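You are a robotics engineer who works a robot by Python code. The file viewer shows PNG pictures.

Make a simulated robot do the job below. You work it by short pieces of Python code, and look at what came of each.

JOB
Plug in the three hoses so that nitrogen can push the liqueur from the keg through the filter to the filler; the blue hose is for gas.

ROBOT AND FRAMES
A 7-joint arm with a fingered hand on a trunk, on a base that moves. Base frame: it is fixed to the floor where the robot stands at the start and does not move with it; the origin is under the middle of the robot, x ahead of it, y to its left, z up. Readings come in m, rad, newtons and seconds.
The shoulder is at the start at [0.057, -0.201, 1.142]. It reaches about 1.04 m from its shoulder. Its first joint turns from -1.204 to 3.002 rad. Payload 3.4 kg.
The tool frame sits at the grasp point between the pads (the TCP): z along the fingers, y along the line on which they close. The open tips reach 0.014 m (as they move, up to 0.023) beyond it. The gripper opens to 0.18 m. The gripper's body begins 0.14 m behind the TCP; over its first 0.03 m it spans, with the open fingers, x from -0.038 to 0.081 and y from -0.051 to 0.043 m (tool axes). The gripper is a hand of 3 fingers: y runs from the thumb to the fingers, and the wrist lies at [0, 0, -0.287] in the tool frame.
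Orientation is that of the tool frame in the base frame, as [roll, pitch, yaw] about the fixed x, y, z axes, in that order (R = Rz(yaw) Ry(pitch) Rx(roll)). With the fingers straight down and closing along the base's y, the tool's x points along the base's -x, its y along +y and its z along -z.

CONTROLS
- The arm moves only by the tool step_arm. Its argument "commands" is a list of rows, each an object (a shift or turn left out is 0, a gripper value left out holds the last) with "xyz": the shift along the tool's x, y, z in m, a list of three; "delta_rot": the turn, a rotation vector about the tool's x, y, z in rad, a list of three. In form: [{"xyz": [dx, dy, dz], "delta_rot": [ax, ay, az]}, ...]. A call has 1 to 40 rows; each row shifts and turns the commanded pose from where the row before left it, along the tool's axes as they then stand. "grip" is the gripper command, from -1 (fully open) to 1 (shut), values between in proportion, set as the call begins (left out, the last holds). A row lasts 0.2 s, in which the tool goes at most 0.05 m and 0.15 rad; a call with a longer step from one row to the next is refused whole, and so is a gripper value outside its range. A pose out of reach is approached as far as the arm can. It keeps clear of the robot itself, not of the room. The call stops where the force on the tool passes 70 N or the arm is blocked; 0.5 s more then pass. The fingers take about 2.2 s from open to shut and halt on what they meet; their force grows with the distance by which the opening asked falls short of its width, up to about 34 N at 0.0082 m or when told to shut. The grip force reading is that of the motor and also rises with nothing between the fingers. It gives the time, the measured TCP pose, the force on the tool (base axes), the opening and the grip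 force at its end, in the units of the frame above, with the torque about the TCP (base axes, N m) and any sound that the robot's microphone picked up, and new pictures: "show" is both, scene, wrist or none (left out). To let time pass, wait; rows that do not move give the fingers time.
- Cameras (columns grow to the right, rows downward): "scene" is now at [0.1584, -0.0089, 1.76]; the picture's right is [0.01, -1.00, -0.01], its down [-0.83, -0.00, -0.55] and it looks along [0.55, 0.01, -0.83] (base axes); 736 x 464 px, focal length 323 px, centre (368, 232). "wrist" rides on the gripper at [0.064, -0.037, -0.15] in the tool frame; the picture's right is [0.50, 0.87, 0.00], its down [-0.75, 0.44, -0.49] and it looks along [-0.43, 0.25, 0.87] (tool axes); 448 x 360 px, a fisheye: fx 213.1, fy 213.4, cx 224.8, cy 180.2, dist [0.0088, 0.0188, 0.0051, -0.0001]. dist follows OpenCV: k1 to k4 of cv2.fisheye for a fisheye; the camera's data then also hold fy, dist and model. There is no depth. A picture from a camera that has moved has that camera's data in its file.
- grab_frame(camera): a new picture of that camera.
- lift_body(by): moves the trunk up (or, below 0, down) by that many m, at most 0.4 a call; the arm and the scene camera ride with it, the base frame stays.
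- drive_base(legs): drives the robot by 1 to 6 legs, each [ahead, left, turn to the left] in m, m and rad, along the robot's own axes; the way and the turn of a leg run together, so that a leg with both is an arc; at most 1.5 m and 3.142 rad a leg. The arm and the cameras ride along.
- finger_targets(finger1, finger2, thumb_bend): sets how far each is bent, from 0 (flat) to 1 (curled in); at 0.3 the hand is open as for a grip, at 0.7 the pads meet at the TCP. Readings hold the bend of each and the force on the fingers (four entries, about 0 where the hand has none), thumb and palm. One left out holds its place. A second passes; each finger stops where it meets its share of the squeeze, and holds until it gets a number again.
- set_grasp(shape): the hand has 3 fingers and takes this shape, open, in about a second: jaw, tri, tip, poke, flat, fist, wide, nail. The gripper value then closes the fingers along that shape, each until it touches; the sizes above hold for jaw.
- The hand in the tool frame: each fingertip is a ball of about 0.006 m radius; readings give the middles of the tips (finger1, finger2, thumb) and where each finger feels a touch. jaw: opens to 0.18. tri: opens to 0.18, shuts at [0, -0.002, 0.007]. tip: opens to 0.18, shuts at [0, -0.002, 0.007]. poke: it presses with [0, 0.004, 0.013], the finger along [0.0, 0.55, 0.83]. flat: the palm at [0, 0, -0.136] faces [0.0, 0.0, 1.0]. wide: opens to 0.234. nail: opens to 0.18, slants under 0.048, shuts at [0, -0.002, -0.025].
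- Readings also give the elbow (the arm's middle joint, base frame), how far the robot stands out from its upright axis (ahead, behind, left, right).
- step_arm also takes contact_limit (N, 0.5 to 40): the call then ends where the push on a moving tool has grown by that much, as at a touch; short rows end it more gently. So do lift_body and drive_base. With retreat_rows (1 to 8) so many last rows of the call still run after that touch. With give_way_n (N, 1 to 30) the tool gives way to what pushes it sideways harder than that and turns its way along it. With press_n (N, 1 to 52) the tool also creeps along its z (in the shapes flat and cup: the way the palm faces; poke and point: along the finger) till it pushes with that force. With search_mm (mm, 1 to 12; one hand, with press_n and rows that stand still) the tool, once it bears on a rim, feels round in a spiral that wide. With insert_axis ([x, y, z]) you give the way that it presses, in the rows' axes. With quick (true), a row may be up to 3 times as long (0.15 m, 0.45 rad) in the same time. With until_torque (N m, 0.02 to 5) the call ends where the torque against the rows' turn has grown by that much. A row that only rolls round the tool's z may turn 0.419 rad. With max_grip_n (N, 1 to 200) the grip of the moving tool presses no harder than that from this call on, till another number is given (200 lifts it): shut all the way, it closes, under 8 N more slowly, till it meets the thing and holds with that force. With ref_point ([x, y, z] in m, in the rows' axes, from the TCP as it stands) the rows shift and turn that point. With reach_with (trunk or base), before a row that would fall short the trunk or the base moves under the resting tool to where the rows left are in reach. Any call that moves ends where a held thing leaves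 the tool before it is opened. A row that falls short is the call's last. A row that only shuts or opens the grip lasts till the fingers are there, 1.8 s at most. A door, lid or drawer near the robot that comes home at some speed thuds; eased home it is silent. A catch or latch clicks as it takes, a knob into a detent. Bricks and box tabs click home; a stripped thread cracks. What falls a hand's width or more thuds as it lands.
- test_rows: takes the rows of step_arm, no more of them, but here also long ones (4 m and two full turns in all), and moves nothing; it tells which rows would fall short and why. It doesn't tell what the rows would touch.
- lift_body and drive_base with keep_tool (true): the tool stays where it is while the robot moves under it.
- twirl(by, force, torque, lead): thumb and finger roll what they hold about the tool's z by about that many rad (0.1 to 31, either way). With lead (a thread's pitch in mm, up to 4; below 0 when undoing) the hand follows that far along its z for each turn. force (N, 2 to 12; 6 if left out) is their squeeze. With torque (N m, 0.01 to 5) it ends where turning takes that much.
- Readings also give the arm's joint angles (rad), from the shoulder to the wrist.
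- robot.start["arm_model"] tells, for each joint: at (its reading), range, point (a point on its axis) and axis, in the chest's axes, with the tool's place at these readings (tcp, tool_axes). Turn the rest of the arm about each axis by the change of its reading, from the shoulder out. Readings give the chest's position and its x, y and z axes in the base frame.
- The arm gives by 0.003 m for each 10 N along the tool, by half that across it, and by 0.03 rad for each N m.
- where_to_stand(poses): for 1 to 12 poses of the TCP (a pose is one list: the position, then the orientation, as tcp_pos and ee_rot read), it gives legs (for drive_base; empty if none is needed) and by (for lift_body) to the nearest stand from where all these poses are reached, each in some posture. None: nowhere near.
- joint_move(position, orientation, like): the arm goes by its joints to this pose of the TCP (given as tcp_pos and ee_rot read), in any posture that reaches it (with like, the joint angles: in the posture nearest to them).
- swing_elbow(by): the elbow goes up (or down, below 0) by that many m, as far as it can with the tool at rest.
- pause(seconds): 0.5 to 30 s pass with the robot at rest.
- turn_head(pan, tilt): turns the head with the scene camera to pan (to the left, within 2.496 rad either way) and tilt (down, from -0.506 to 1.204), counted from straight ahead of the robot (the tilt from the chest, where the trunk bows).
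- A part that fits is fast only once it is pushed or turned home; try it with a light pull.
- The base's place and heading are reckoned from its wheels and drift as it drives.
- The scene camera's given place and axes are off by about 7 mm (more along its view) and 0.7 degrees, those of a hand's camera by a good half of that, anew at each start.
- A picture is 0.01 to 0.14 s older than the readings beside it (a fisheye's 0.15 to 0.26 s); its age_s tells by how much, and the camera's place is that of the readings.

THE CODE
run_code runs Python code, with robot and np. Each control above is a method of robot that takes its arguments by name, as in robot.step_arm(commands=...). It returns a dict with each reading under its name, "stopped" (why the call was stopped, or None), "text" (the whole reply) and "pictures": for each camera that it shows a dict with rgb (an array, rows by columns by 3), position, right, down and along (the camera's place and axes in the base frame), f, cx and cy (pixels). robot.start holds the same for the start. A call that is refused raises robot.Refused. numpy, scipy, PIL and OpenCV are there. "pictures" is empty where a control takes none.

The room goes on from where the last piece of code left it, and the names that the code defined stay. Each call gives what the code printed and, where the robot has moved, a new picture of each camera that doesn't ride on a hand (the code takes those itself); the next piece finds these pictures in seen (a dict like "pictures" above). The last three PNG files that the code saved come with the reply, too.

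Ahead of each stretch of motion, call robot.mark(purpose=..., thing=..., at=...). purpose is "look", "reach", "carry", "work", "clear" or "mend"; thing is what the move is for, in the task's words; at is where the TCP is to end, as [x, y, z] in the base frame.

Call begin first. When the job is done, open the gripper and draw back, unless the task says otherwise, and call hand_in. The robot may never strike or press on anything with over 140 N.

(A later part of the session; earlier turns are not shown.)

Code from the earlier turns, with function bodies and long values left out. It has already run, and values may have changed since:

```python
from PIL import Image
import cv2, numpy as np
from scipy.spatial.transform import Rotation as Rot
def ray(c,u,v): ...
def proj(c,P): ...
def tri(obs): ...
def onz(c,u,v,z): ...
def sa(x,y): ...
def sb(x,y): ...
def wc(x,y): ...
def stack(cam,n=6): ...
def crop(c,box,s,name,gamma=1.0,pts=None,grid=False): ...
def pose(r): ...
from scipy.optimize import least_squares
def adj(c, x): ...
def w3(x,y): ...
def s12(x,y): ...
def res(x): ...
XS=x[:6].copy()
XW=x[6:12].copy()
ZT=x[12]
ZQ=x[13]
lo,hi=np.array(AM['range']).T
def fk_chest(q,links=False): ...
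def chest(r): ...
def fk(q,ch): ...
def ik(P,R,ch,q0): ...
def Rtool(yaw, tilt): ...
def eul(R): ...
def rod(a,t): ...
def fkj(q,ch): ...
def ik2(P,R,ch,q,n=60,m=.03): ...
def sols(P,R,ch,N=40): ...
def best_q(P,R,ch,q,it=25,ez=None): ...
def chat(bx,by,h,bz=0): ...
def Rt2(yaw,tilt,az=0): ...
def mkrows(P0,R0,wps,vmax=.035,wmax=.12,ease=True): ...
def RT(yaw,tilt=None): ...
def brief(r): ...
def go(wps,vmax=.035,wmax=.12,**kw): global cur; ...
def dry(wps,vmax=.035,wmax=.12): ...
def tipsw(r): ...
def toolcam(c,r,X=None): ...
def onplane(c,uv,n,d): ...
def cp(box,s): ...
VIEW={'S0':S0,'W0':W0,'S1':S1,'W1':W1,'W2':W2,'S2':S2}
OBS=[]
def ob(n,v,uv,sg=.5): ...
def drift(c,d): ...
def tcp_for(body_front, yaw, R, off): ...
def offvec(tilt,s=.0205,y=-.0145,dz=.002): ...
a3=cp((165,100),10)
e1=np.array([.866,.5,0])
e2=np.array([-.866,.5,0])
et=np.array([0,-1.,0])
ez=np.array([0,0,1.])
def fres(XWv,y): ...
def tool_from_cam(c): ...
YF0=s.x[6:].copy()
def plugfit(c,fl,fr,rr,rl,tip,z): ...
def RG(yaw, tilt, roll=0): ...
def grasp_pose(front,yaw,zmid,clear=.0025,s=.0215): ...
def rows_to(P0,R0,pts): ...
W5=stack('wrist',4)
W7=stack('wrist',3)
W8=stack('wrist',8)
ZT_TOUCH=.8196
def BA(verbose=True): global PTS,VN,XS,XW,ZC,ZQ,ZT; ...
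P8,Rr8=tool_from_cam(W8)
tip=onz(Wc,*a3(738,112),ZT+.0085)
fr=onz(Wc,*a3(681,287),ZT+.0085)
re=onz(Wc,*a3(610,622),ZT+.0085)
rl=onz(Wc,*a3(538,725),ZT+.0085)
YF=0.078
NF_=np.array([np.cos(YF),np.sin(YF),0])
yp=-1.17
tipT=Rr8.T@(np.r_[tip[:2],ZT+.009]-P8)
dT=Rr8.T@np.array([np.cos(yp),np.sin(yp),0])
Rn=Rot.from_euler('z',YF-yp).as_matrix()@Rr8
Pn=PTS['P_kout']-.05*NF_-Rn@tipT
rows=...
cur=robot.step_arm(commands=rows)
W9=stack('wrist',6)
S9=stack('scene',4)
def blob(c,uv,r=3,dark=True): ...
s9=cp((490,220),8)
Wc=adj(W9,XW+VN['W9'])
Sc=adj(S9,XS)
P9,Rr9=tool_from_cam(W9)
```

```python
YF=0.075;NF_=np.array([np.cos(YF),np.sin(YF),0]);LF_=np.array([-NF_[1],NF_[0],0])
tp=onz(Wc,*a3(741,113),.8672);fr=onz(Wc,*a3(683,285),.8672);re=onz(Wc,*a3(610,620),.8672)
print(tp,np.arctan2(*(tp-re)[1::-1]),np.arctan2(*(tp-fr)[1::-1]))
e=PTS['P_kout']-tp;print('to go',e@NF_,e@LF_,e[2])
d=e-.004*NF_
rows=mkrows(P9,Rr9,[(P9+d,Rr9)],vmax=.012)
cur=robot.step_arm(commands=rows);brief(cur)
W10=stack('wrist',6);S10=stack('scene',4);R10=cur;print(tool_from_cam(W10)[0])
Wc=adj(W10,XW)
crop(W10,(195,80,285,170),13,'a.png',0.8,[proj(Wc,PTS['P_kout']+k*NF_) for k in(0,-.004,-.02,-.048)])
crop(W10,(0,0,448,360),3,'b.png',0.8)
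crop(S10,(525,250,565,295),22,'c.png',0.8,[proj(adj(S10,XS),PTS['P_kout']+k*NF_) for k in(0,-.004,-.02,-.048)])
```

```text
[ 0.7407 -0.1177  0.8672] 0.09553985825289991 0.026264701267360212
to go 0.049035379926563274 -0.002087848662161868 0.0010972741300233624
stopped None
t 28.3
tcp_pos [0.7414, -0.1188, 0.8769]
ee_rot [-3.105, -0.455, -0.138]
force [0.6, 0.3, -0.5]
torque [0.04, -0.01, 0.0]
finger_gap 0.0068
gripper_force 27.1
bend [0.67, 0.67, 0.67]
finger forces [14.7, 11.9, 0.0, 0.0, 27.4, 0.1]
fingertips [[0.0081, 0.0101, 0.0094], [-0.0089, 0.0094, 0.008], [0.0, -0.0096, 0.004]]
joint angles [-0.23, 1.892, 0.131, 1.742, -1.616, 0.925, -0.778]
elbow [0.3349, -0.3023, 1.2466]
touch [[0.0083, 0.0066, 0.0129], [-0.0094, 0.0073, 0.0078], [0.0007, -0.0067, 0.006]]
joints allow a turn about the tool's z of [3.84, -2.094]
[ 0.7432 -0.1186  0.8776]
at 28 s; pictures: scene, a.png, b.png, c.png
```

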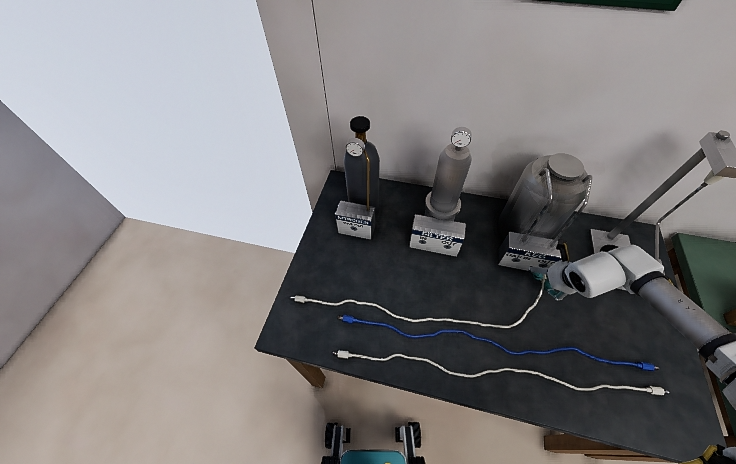

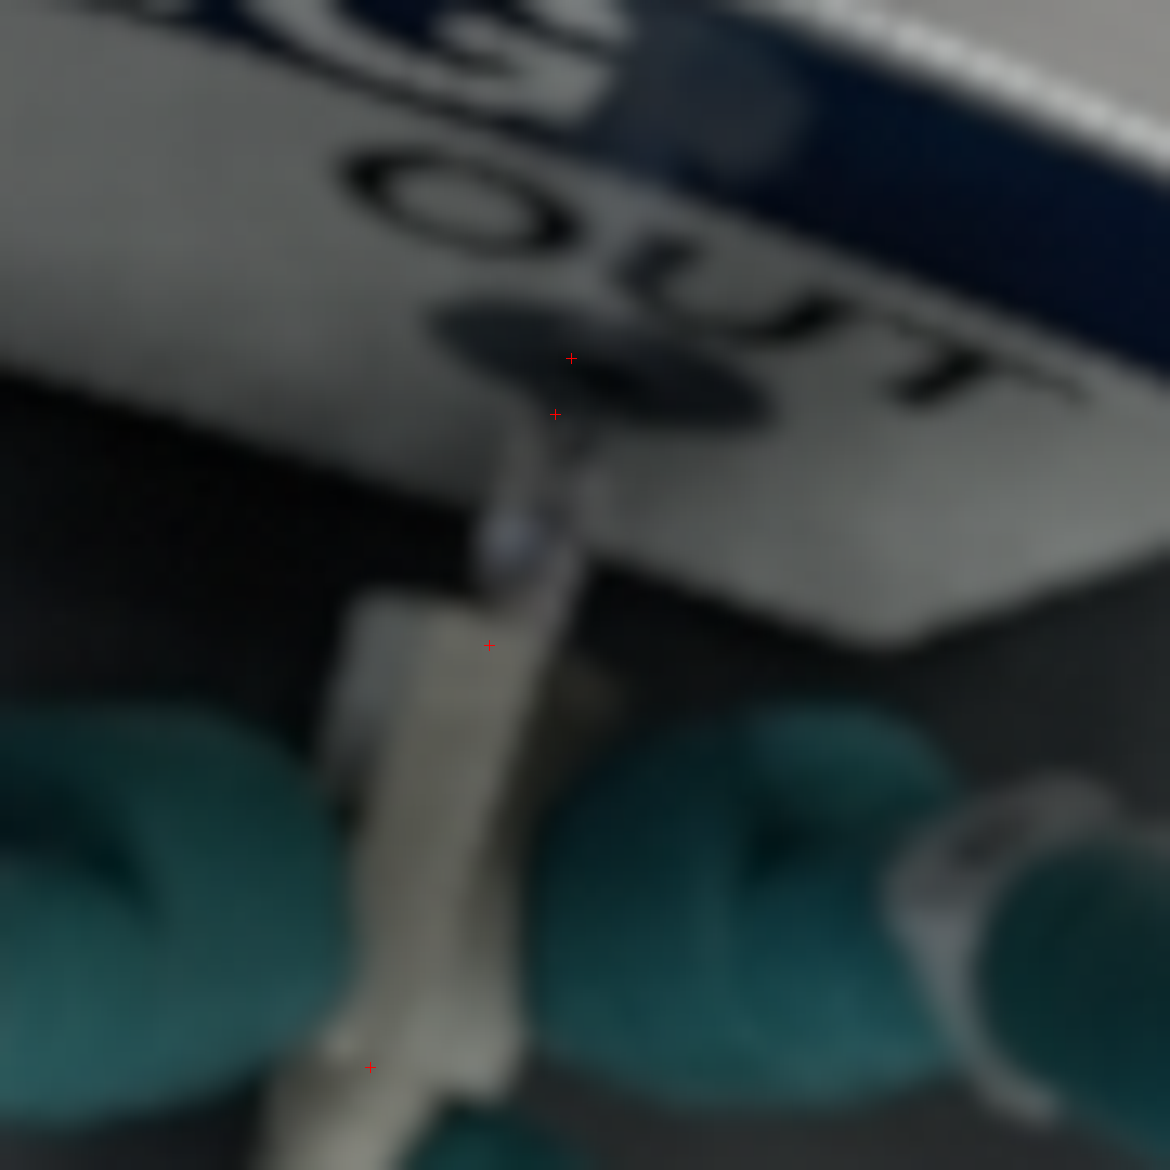

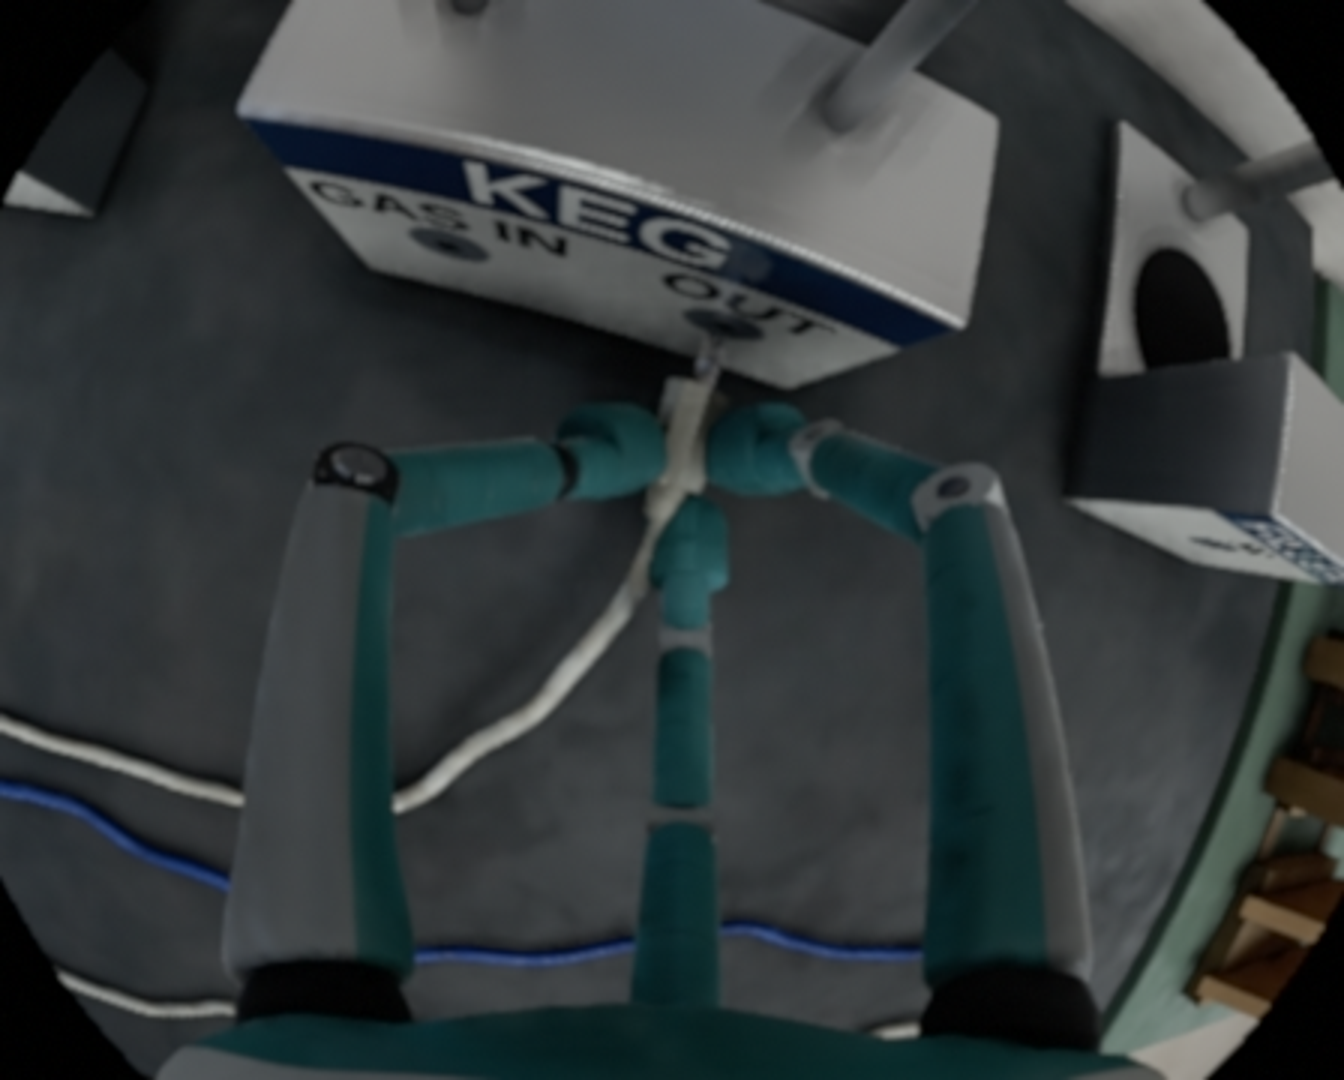

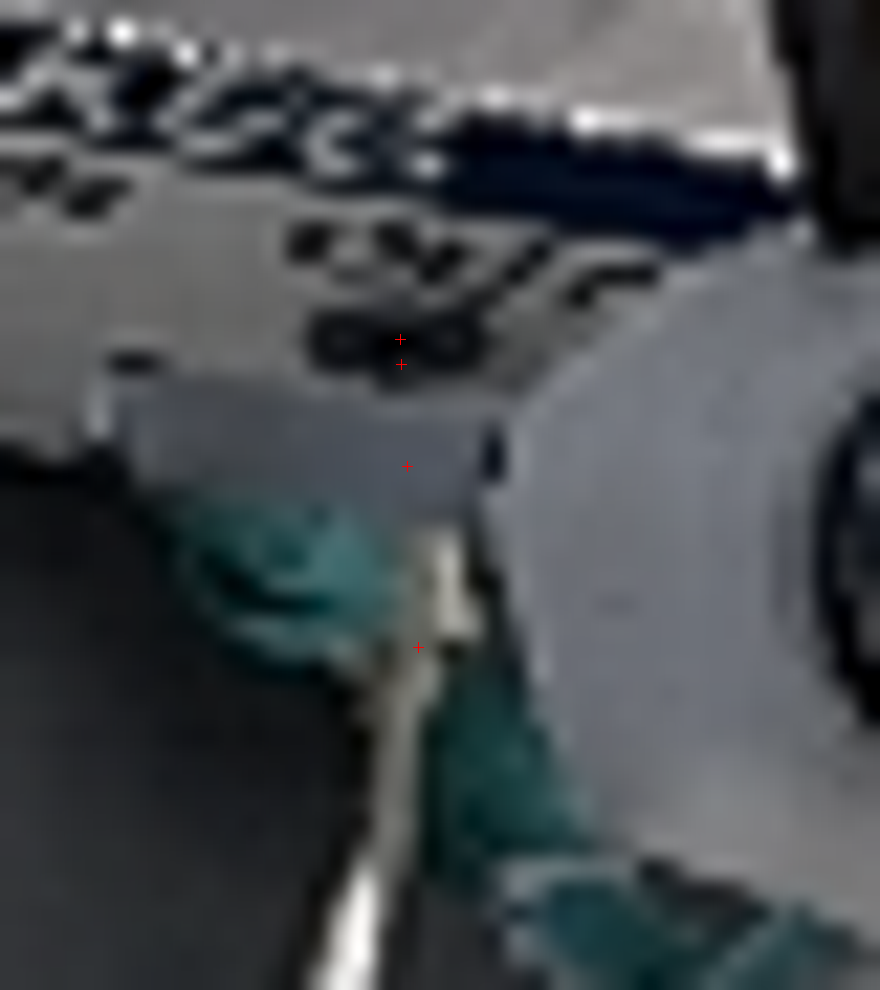

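```python
robot.mark(purpose='work',thing='push the white hose plug into the keg OUT port',at=[.762,-.118,.877])
P10,Rr10=tool_from_cam(W10)
cur=robot.step_arm(commands=rows_to(P10,Rr10,[(P10-.0009*LF_+.001*NF_,Rr10)]))
ax=[float(a) for a in Rr10.T@NF_]
cur=robot.step_arm(commands=[{'xyz':[0,0,0]}]*10,press_n=15,search_mm=5,insert_axis=ax)
print(cur['text'])
W11=stack('wrist',6);S11=stack('scene',4);R11=cur;P11=tool_from_cam(W11)[0];print(P11,(P11-P10)@NF_,(P11-P10)@LF_,(P11-P10)[2])
crop(W11,(195,80,285,170),13,'a.png',0.7)
crop(S11,(515,245,575,305),16,'c.png',0.8)
```

```text
t: 31.6
tcp_pos: [0.7499, -0.1198, 0.8779]
ee_rot: [-3.107, -0.449, -0.137]
force: [0.0, 0.4, 0.6]
mean force: [-3.2, 0.02, 0.05]
torque: [-0.01, -0.02, 0.01]
finger_gap: 0.0053
gripper_force: 0.0
shape: fingers
bend: [0.69, 0.69, 0.84]
finger forces: [0.0, 0.0, 0.1, 0.0, 0.1, 0.0]
fingertips: [[0.0081, 0.0041, 0.0072], [-0.0076, 0.0035, 0.0068], [-0.0011, 0.0171, -0.0069]]
joint angles: [-0.271, 1.913, 0.157, 1.714, -1.588, 0.913, -0.796]
elbow: [0.3399, -0.2964, 1.2534]
joints allow a turn about the tool's z of: [3.84, -2.094]
the tool went since the first touch: [0.0026, -0.0004, 0.0016]
trunk travel left (down, up): [-0.25, 0.293]
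robot x, y, heading: [0.037, 0.1919, 0.309]
stands out: [0.603, 0.267, 0.263, 0.642]
chest position: [0.0777, 0.2015, 1.1431]
chest axes: [[0.9446, 0.303, -0.1264], [-0.3047, 0.9524, 0.0061], [0.1222, 0.0327, 0.992]]
head pan, tilt: [0.007, 0.981]
stopped in row 10: the held thing left the tool; the commanded pose is now the measured one
[ 0.7486 -0.1183  0.8797] 0.0054393234684916485 -0.00011548429792887612 0.002123860823633028
at 32 s; pictures: scene, a.png, c.png
```

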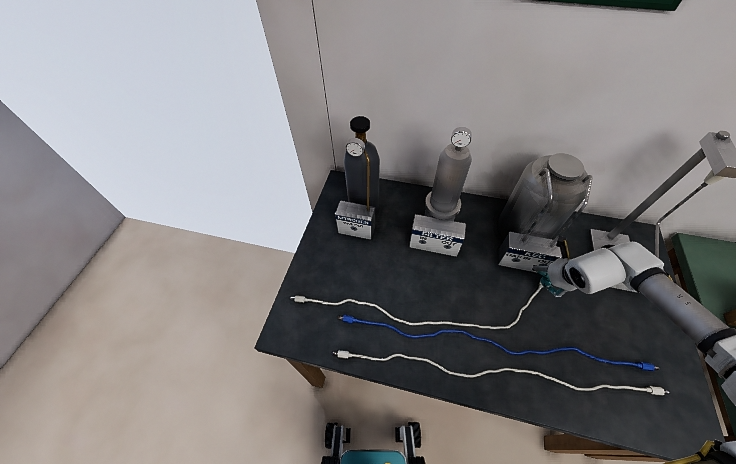

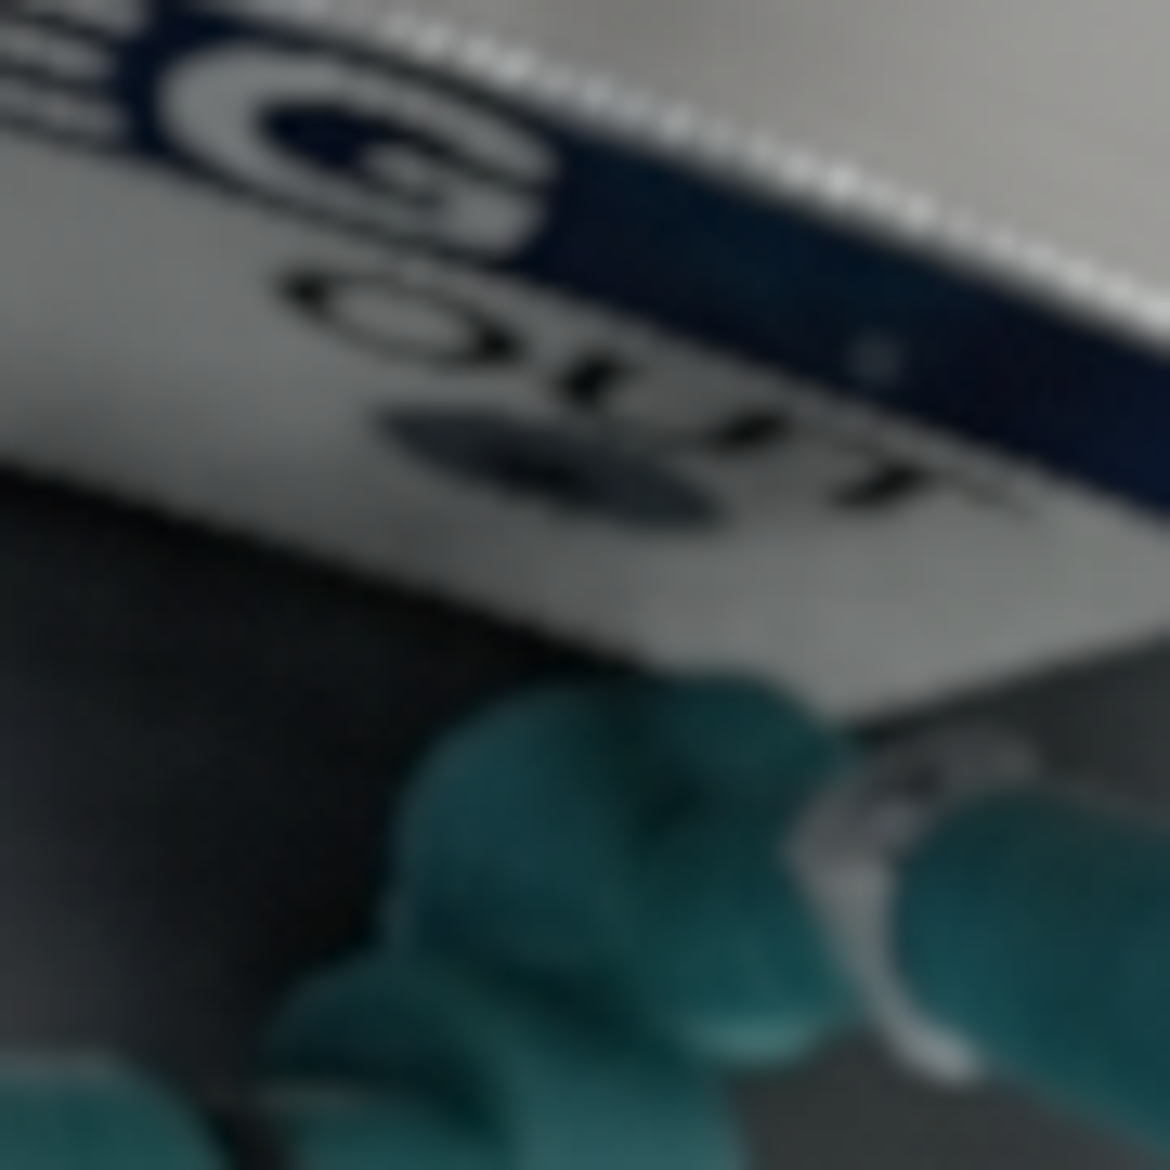

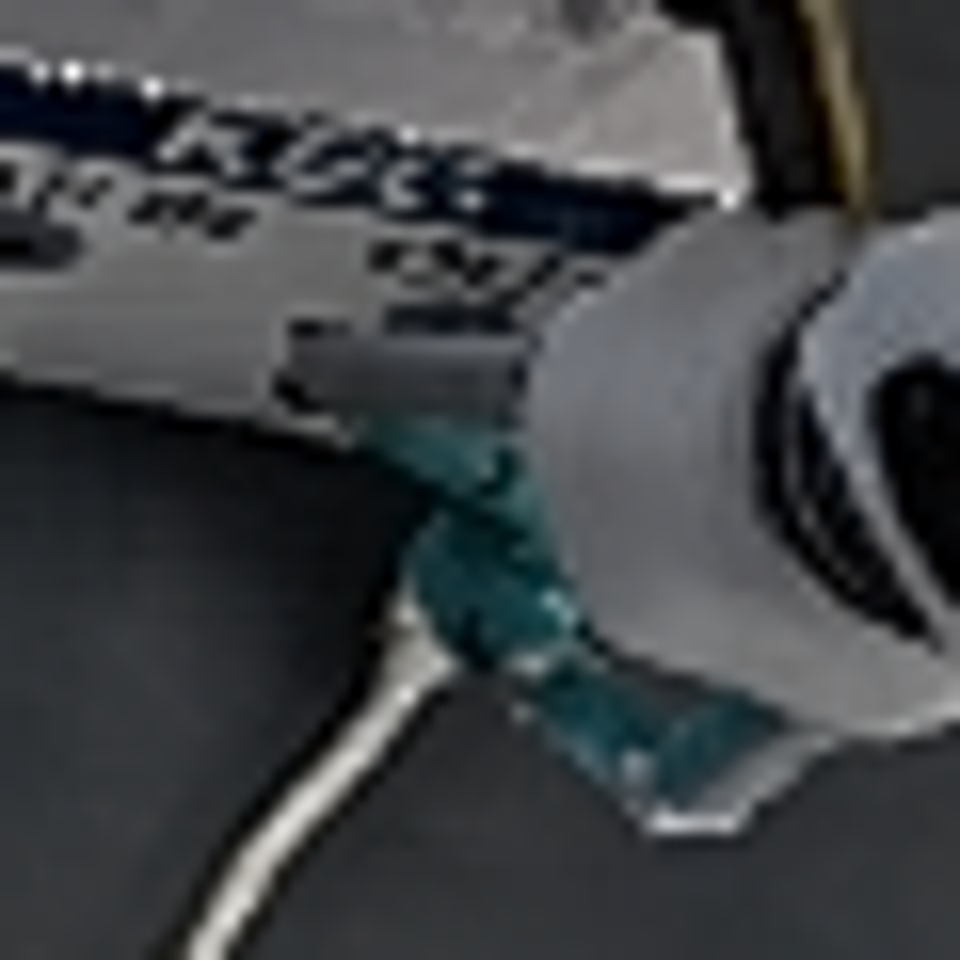

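```python
crop(W11,(0,0,448,360),3,'b.png',0.7)
def RP(yaw,tilt):
    # pen grip: fingers 1 and 2 at the plug's sides, thumb on top (tool -y is forward/up)
    fw=np.array([np.cos(yaw),np.sin(yaw),0]);up=np.array([0,0,1.])
    z=fw*np.sin(tilt)-up*np.cos(tilt);y=-(fw*np.cos(tilt)+up*np.sin(tilt));return np.array([np.cross(y,z),y,z]).T
ch=chest(cur);qc=np.array(cur['joint angles'])
G2={'drop':([.73,-.11,.835],-.3),'kout':(PTS['P_kout']-.03*NF_,YF),'Al':(PTS['c_Al'],1.70),'fin':(PTS['P_fin']-.03*NF_,YF),'bl':(PTS['c_bl'],1.72),'n2':(PTS['P_n2']-.025*NF_,YF),'br':(PTS['c_br'],-1.42),'kin':(PTS['P_kin']-.03*NF_,YF),'Br':(PTS['c_Br'],-1.40),'fill':(PTS['P_fill']-.025*NF_,YF),'Bl':(PTS['c_Bl'],1.75),'fout':(PTS['P_fout']-.03*NF_,YF)}
for td in(50,58):
    print(td)
    for n,v in G2.items():
        q,e,pts=best_q(np.array(v[0]),RP(v[1],np.radians(td)),ch,np.array([1.3,1.1,-1.3,1.7,-1.9,1.3,.7]),15)
        print('  ',n.ljust(5),q.round(2),round(e,3),'m',round(min((q-lo).min(),(hi-q).min()),2),pts[3].round(2),pts[5].round(2))
```

```text
50
   drop  [ 1.08  1.5  -1.13  2.12 -2.57  1.22  1.45] 0.0 m 0.29 [ 0.32 -0.33  1.12] [ 0.52 -0.05  1.02]
   kout  [ 1.05  1.67 -1.11  1.95 -2.23  0.69  0.89] 0.0 m 0.56 [ 0.27 -0.35  1.16] [ 0.54 -0.13  1.05]
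   Al    [ 1.29  0.46 -1.41  1.68 -1.7   0.73 -0.31] 0.0 m 0.84 [ 0.51 -0.01  1.01] [0.51 0.34 1.01]
   fin   [ 1.8   0.73 -1.81  1.98 -2.45  1.39  1.65] 0.0 m 0.41 [ 0.52 -0.11  1.17] [0.51 0.23 1.05]
   bl    [ 1.13  0.88 -1.3   2.   -1.58  0.75 -0.51] 0.0 m 0.52 [ 0.46 -0.17  1.  ] [0.5  0.18 1.01]
   n2    [ 1.83  0.1  -1.85  1.44 -2.29  1.38  1.73] 0.0 m 0.51 [0.52 0.13 1.18] [0.5  0.46 1.05]
   br    [ 0.72  1.7  -0.91  1.84 -2.36  1.6   2.03] 0.0 m 0.41 [ 0.27 -0.34  1.17] [ 0.55 -0.18  1.01]
   kin   [ 1.07  1.52 -1.05  2.06 -2.37  0.93  1.05] 0.0 m 0.45 [ 0.32 -0.33  1.13] [ 0.53 -0.06  1.05]
   Br    [ 0.6   1.88 -0.96  1.98 -2.31  1.45  2.16] 0.0 m 0.54 [ 0.24 -0.34  1.23] [ 0.49 -0.2   1.01]
   fill  [ 1.1   1.8  -1.49  1.42 -0.77  0.28 -0.68] 0.0 m 0.76 [ 0.23 -0.36  1.18] [ 0.56 -0.37  1.05]
   Bl    [ 1.07  0.93 -1.3   2.26 -1.81  0.76 -0.25] 0.0 m 0.25 [ 0.44 -0.19  1.  ] [0.4  0.16 1.01]
   fout  [ 1.64  0.99 -1.61  2.08 -2.51  1.35  1.46] 0.0 m 0.36 [ 0.47 -0.19  1.13] [0.52 0.15 1.05]
58
   drop  [ 1.38  1.5  -1.53  2.19 -2.8   1.25  1.62] 0.0 m 0.06 [ 0.32 -0.32  1.12] [ 0.5  -0.04  0.99]
   kout  [ 1.27  1.7  -1.37  2.04 -2.55  0.64  1.16] 0.0 m 0.31 [ 0.26 -0.35  1.15] [ 0.52 -0.14  1.02]
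   Al    [ 1.23  0.51 -1.43  1.69 -1.6   0.55 -0.45] 0.0 m 0.83 [ 0.5  -0.04  0.99] [0.51 0.32 0.98]
   fin   [ 1.93  0.64 -2.03  2.05 -2.59  1.4   1.9 ] 0.0 m 0.28 [ 0.52 -0.08  1.2 ] [0.49 0.23 1.02]
   bl    [ 1.02  0.92 -1.28  1.98 -1.42  0.6  -0.74] 0.0 m 0.53 [ 0.44 -0.19  0.99] [0.5  0.16 0.98]
   n2    [ 1.85  0.05 -1.95  1.49 -2.41  1.42  1.89] 0.0 m 0.46 [0.52 0.15 1.19] [0.48 0.46 1.02]
   br    [ 0.72  1.64 -0.94  1.88 -2.52  1.73  2.09] 0.0 m 0.28 [ 0.29 -0.34  1.15] [ 0.55 -0.16  0.98]
   kin   [ 0.98  1.55 -1.04  2.15 -2.65  0.88  1.27] 0.0 m 0.22 [ 0.31 -0.33  1.13] [ 0.51 -0.06  1.02]
   Br    [ 0.4   1.82 -0.82  2.01 -2.44  1.58  2.28] 0.0 m 0.43 [ 0.27 -0.34  1.22] [ 0.49 -0.18  0.98]
   fill  [ 1.57  1.84 -1.95  1.5  -0.48  0.12 -1.08] 0.0 m 0.62 [ 0.2  -0.36  1.14] [ 0.54 -0.38  1.02]
   Bl    [ 0.97  1.   -1.31  2.23 -1.69  0.55 -0.48] 0.0 m 0.28 [ 0.42 -0.22  0.99] [0.41 0.14 0.98]
   fout  [ 1.89  0.91 -2.    2.15 -2.67  1.33  1.77] 0.0 m 0.19 [ 0.49 -0.17  1.18] [0.5  0.15 1.02]
at 32 s; pictures: b.png
```

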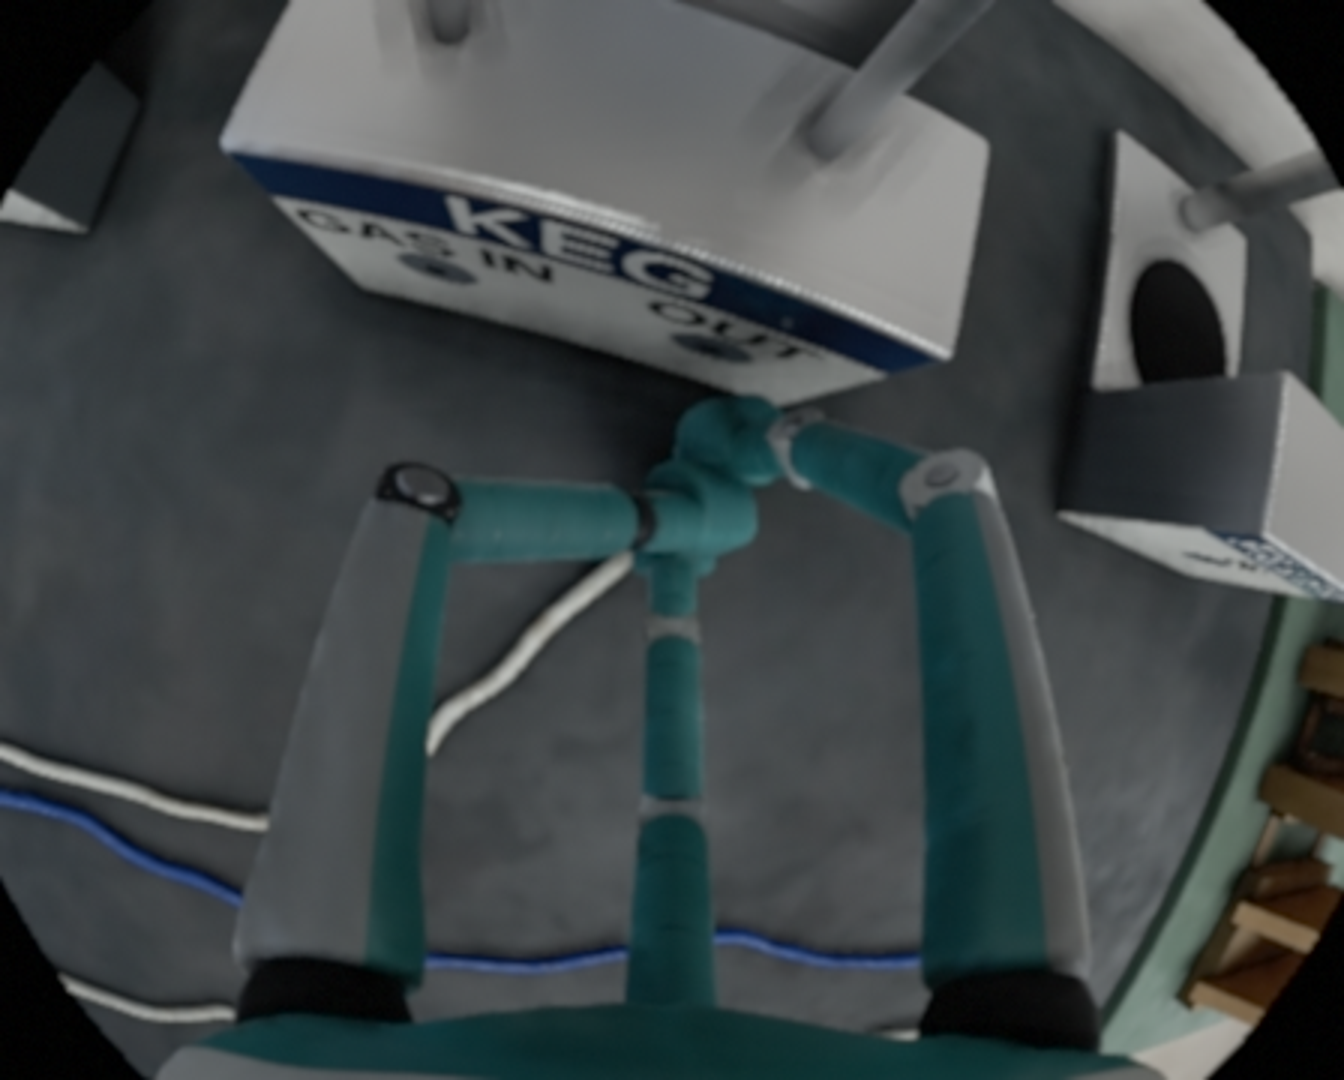

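```python
Wc=adj(W11,XW);Sc=adj(S11,XS);s11=cp((515,245),16)
for uv in[(432,745),(500,680),(560,605),(630,560)]:print(onz(Wc,*w3(*uv),ZT+.005))
for uv in[(215,940),(300,810),(400,700),(420,660)]:print('s',onz(Sc,*s11(*uv),ZT+.008))
def handpts(a=.03):
    out=[]
    kr=np.interp(a,[.01,.029,.037,.096],[.053,.066,.072,.078]);dr=a+.023
    for e in(e1,e2,et):
        out+=[(e*a+ez*.0075,.007),(e*(a+.005)+ez*.002,.012),(e*dr-ez*.022,.007),(e*kr-ez*.07,.009),(e*.035-ez*.14,.012)]
    out+=[(np.array([.064,-.037,-.16]),.025),(ez*-.16,.05),(ez*-.23,.05),(ez*-.287,.075)]
    return out
FACE=float(PTS['P_kout']@NF_)
def clearance(P0,R0,rows,a=.03):
    P,R=P0.copy(),R0.copy();mf=mt=9
    for r_ in rows:
        P=P+R@np.array(r_['xyz']);R=R@Rot.from_rotvec(r_['delta_rot']).as_matrix()
        for q,rad in handpts(a):
            w=P+R@q;mf=min(mf,FACE-w@NF_-rad);mt=min(mt,w[2]-rad-ZT)
    print('rows',len(rows),'clear of face plane',round(mf,4),'of table',round(mt,4))
TP=np.radians(52)
P0,R0=tool_from_cam(W11)
Rh=RP(-.4,TP);Ph=np.array([.705,-.112,.872])
rows=mkrows(P0,R0,[(Ph,Rh)],wmax=.135);clearance(P0,R0,rows);print(robot.test_rows(commands=rows)['text'])
```

```text
[ 0.6327 -0.0762  0.825 ]
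[ 0.6653 -0.0931  0.825 ]
[ 0.6979 -0.1049  0.825 ]
[ 0.7206 -0.1227  0.825 ]
s [ 0.6708 -0.0939  0.828 ]
s [ 0.7021 -0.1078  0.828 ]
s [ 0.731  -0.1249  0.828 ]
s [ 0.7408 -0.1283  0.828 ]
rows 15 clear of face plane 0.0081 of table 0.0204
every row is in reach
fingertips at the last pose, as now bent (base frame): [[0.705, -0.121, 0.862], [0.711, -0.107, 0.862], [0.691, -0.106, 0.861]]
at 32 s; pictures: scene
```

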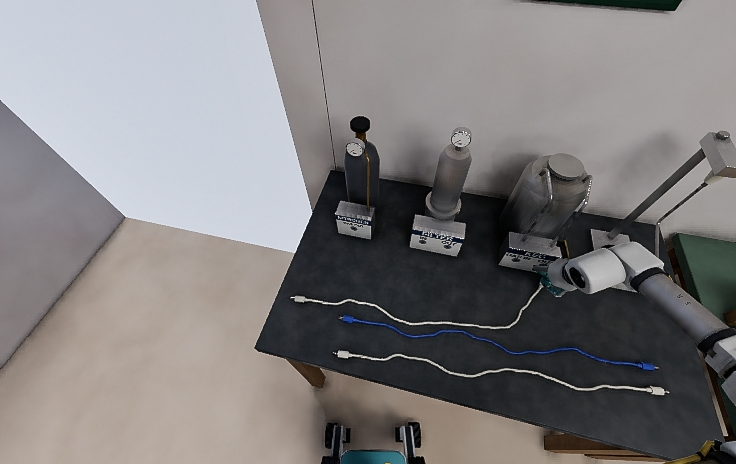

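```python
robot.mark(purpose='mend',thing='pick up the dropped white hose plug again',at=[.74,-.13,.84])
Ph=np.array([.712,-.118,.870]);Rh=RP(-.42,TP)
Rm=R0@Rot.from_rotvec(Rot.from_matrix(R0.T@Rh).as_rotvec()*.3).as_matrix()
rows=mkrows(P0,R0,[(np.array([.722,-.12,.882]),Rm),(Ph,Rh)],wmax=.135);clearance(P0,R0,rows)
cur=robot.step_arm(commands=rows,grip=.6);print(cur['text'])
W12=stack('wrist',6);S12=stack('scene',4);R12=cur;print(tool_from_cam(W12)[0])
crop(W12,(0,0,448,360),3,'b.png',0.7,[proj(adj(W12,XW),t) for t in tipsw(cur)])
crop(W12,(165,100,285,210),10,'a.png',0.8)
```

```text
rows 15 clear of face plane 0.0105 of table 0.0213
t: 35.1
tcp_pos: [0.7123, -0.1175, 0.8685]
ee_rot: [-2.238, 0.002, -1.987]
force: [-0.3, 0.2, 0.1]
torque: [-0.02, 0.02, 0.04]
finger_gap: 0.0349
gripper_force: 0.1
shape: jaw
bend: [0.62, 0.62, 0.62]
finger forces: [0.0, 0.0, 0.1, 0.1, 0.0, 0.1]
fingertips: [[0.0205, 0.0119, 0.008], [-0.0202, 0.0124, 0.0085], [0.0003, -0.0245, 0.0065]]
joint angles: [0.384, 1.426, -0.302, 2.213, -2.606, 1.473, 1.426]
elbow: [0.311, -0.3268, 1.0865]
joints allow a turn about the tool's z of: [2.094, -4.363]
trunk travel left (down, up): [-0.25, 0.293]
robot x, y, heading: [0.0369, 0.1918, 0.309]
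stands out: [0.573, 0.268, 0.263, 0.665]
chest position: [0.0776, 0.2001, 1.1428]
chest axes: [[0.9446, 0.303, -0.1261], [-0.3047, 0.9524, 0.0059], [0.1219, 0.0329, 0.992]]
head pan, tilt: [0.007, 0.981]
[ 0.7121 -0.1181  0.8685]
at 35 s; pictures: scene, b.png, a.png
```

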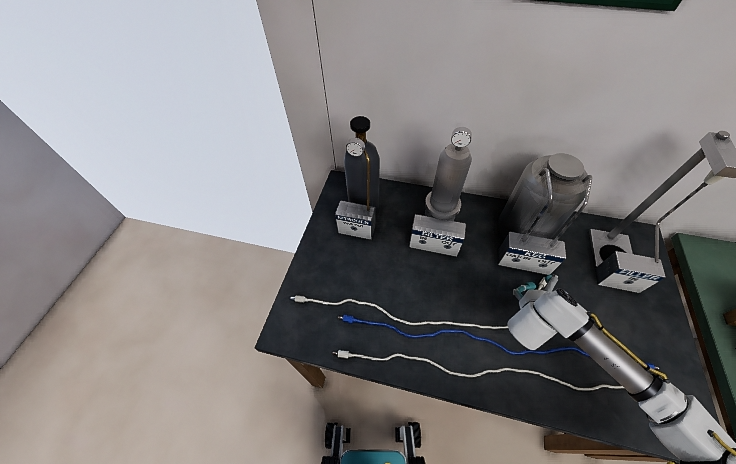

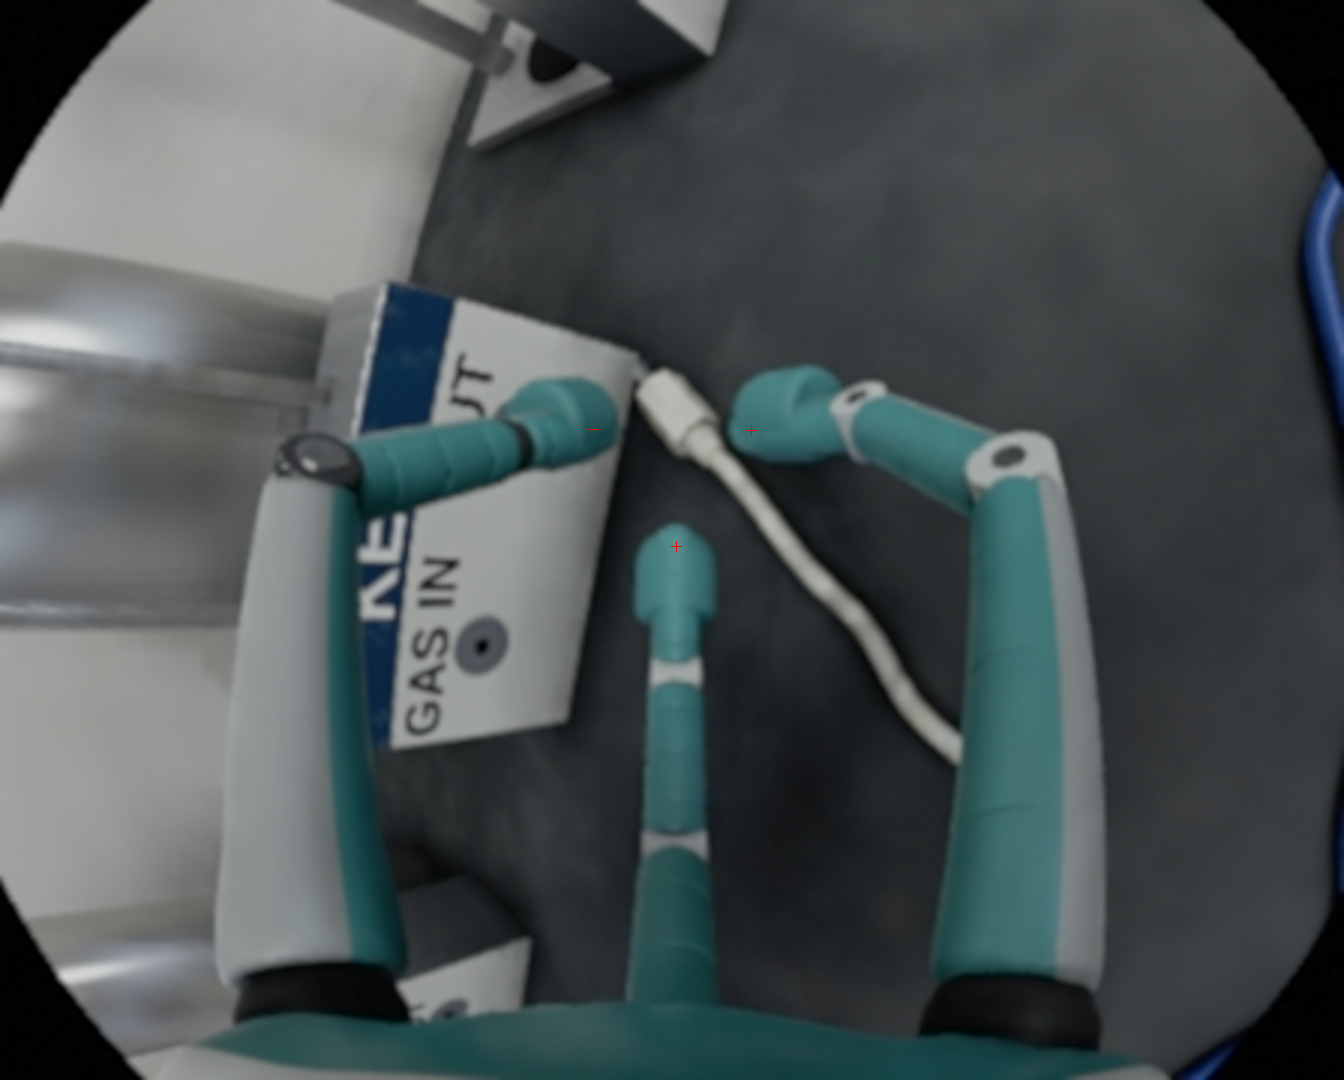

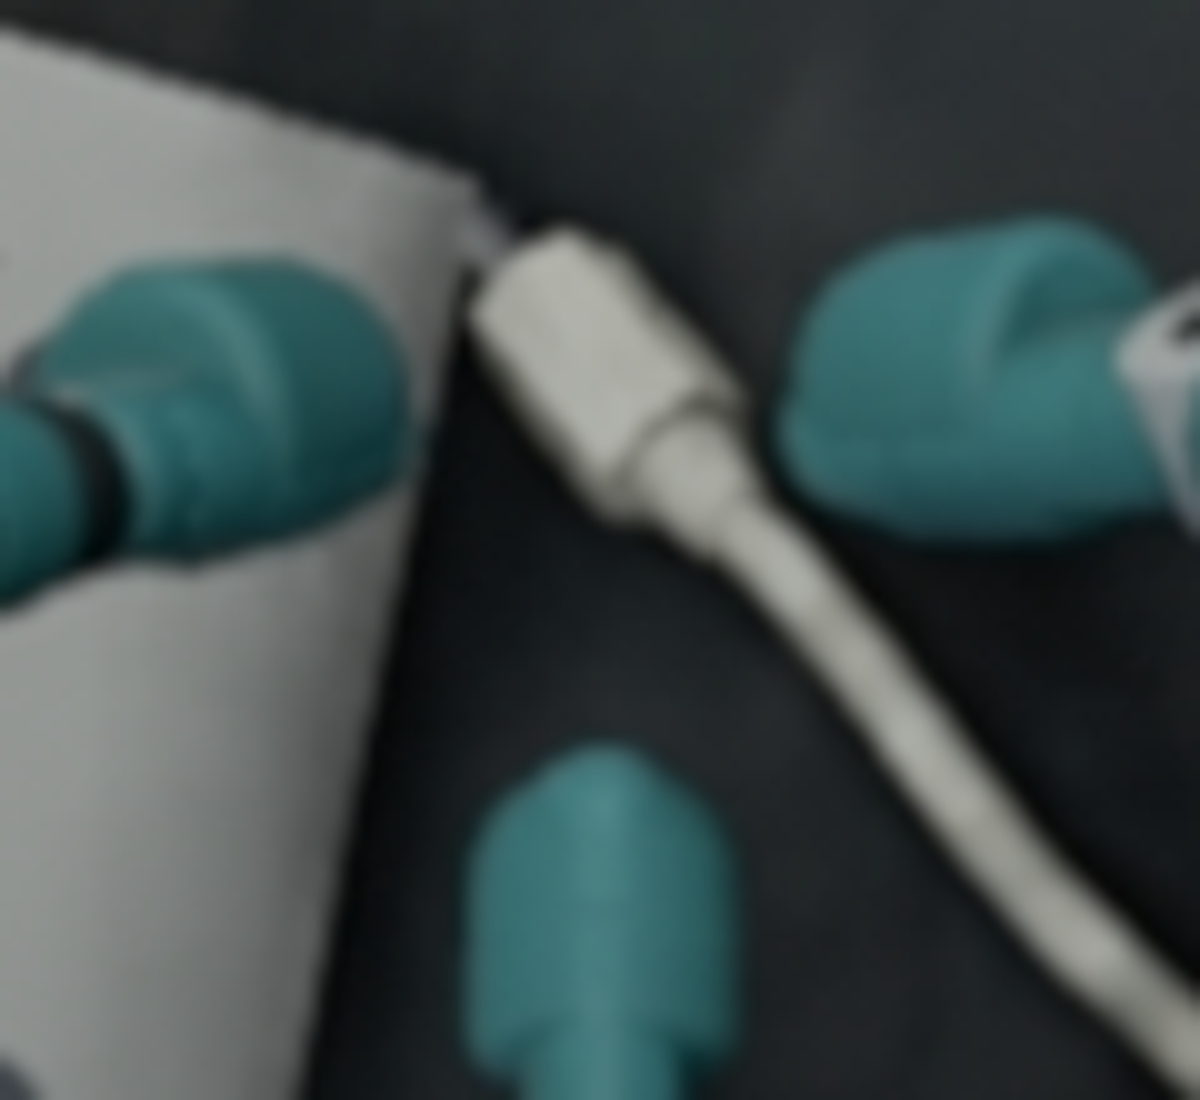

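```python
VIEW['W12']=W12;VIEW['W10']=W10;VIEW['W11']=W11;VIEW['S12']=S12
b=blob(W12,w3(482,646));print(b,w3(482,646));ob('P_kin','W12',b,.3);ob('keg_br','W12',a3(478,180));ob('keg_bl','W12',w3(569,722));ob('fill_bl','W12',w3(713,58));ob('fil_br','W12',w3(533,937))
q13=cp((195,80),13)
ob('P_kout','W10',q13(600,368),.3);ob('keg_br','W10',q13(880,655));ob('P_kin','W10',w3(450,244),.3);ob('keg_bl','W10',w3(369,269));ob('fill_bl','W10',w3(1065,499));ob('fil_br','W10',w3(96,217))
ob('P_kout','W11',q13(547,468),.3);ob('P_kin','W11',w3(437,268),.3);ob('keg_bl','W11',w3(359,289));ob('fill_bl','W11',w3(1058,513));ob('fil_br','W11',w3(90,234))
BA()
def projN(c,Q):
    q=np.asarray(Q)-c['position'];x,y,z=q@c['right'],q@c['down'],q@c['along']
    if c.get('model')=='fisheye':
        r=np.hypot(x,y);t=np.arctan2(r,z);k=c['dist'];td=t*(1+k[0]*t**2+k[1]*t**4+k[2]*t**6+k[3]*t**8)
        return np.c_[c['cx']+c['f']*td*x/r,c['cy']+c['fy']*td*y/r]
    return np.c_[c['cx']+c['f']*x/z,c['cy']+c['f']*y/z]
DIM=dict(R=.0088,L=.028,rn=.003,Ln=.016,rr=.0052,Lr=.010)
def rings(front,d,D=None,n=24):
    D=D or DIM;d=np.array(d)/np.linalg.norm(d);u=np.cross([0,0,1.],d);u/=np.linalg.norm(u);v=np.cross(d,u);t=np.linspace(0,2*np.pi,n,endpoint=False)
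    def ring(s,r):return np.array(front)+s*d+r*(np.outer(np.cos(t),u)+np.outer(np.sin(t),v))
    return [(ring(D['Ln'],D['rn']),ring(0,D['rn'])),(ring(0,D['R']),ring(-D['L'],D['R'])),(ring(-D['L'],D['rr']),ring(-D['L']-D['Lr'],D['rr']*.9))]
def overlay(c,front,d,box,s,name,gamma=.8,pts=None,D=None):
    a=crop(c,box,s,None,gamma,pts)
    for A,B in rings(front,d,D):
        pa,pb=[((projN(c,X)+.5-box[:2])*s).astype(np.int32) for X in(A,B)]
        cv2.polylines(a,[cv2.convexHull(np.vstack([pa,pb]))],True,(255,255,0),1)
        cv2.polylines(a,[pb],True,(255,120,0),1)
    Image.fromarray(a).save(name)
def hd(y,p=0):return np.array([np.cos(y)*np.cos(p),np.sin(y)*np.cos(p),np.sin(p)])
Wc=adj(W12,XW+VN['W12']);zc=ZT+.0085
A=[onz(Wc,*a3(*u),zc) for u in[(472,205),(535,288),(683,458),(735,518)]];print(np.array(A))
d=A[0]-A[3];yw=np.arctan2(d[1],d[0]);print(yw,np.linalg.norm(A[1]-A[2]))
overlay(Wc,A[2]+.028*hd(yw),hd(yw),(200,110,255,165),20,'a.png')
```

```text
[160.2038 215.0488] (160.16666666666666, 214.83333333333334)
XS [ 0.0023 -0.0076  0.0075  0.0003  0.0079  0.0037] XW [-0.0048 -0.0074  0.0009  0.0018  0.0051  0.001 ] sd [0.0022 0.0018 0.0027 0.0005 0.0009 0.0012]
z [0.821  0.8693 0.009 ] [0.0014 0.0014 0.0007] drift [0.0002 0.0003 0.0035] rms 0.8922842248478913
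P_fill [ 0.8082 -0.356   0.8693] [0.0013 0.0013]
P_fin [0.7631 0.2515 0.8693] [0.0019 0.0017]
P_fout [0.7697 0.1719 0.8693] [0.0016 0.0014]
P_kin [ 0.7847 -0.037   0.8693] [0.001  0.0007]
P_kout [ 0.7902 -0.1168  0.8693] [0.0009 0.0006]
P_n2 [0.7458 0.48   0.8693] [0.0024 0.0023]
c_Al [0.4776 0.5618 0.83  ] [0.0024 0.0027]
c_Ar [ 0.6199 -0.2369  0.83  ] [0.0008 0.0008]
c_Bl [0.3661 0.3797 0.83  ] [0.0019 0.0022]
c_Br [ 0.5282 -0.4172  0.83  ] [0.0011 0.0012]
c_bl [0.4637 0.401  0.83  ] [0.0019 0.0021]
c_br [ 0.5838 -0.4013  0.83  ] [0.001  0.0011]
  res fill_bl W12 [-3.1511 -1.0123]
W0 [-0.0003 -0.0009 -0.0001 -0.0001  0.     -0.    ]
W1 [-0.0002 -0.0024 -0.0001 -0.0004  0.0002 -0.0004]
W2 [ 0.0006 -0.001   0.0002 -0.0001 -0.0005  0.0008]
W3 [ 0.0003  0.0045  0.0022  0.0009  0.0004 -0.0054]
W5 [ 0.0007  0.0002 -0.0008 -0.0002 -0.0001 -0.0004]
W7 [ 0.0002  0.0044 -0.0006  0.0001 -0.      0.0002]
W9 [-0.0008 -0.001  -0.     -0.0003 -0.0001  0.0012]
W12 [-0.0011  0.0016 -0.0153  0.0007  0.0004 -0.0004]
W10 [ 0.0001 -0.0015  0.0011 -0.0009 -0.0001 -0.0001]
W11 [ 0.0011 -0.0004  0.0011  0.0003 -0.0014  0.0006]
[[ 0.7835 -0.1518  0.8295]
 [ 0.7696 -0.1439  0.8295]
 [ 0.7419 -0.1302  0.8295]
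 [ 0.7332 -0.1259  0.8295]]
-0.47517212121682334 0.030869685688376242
at 35 s; pictures: a.png
```

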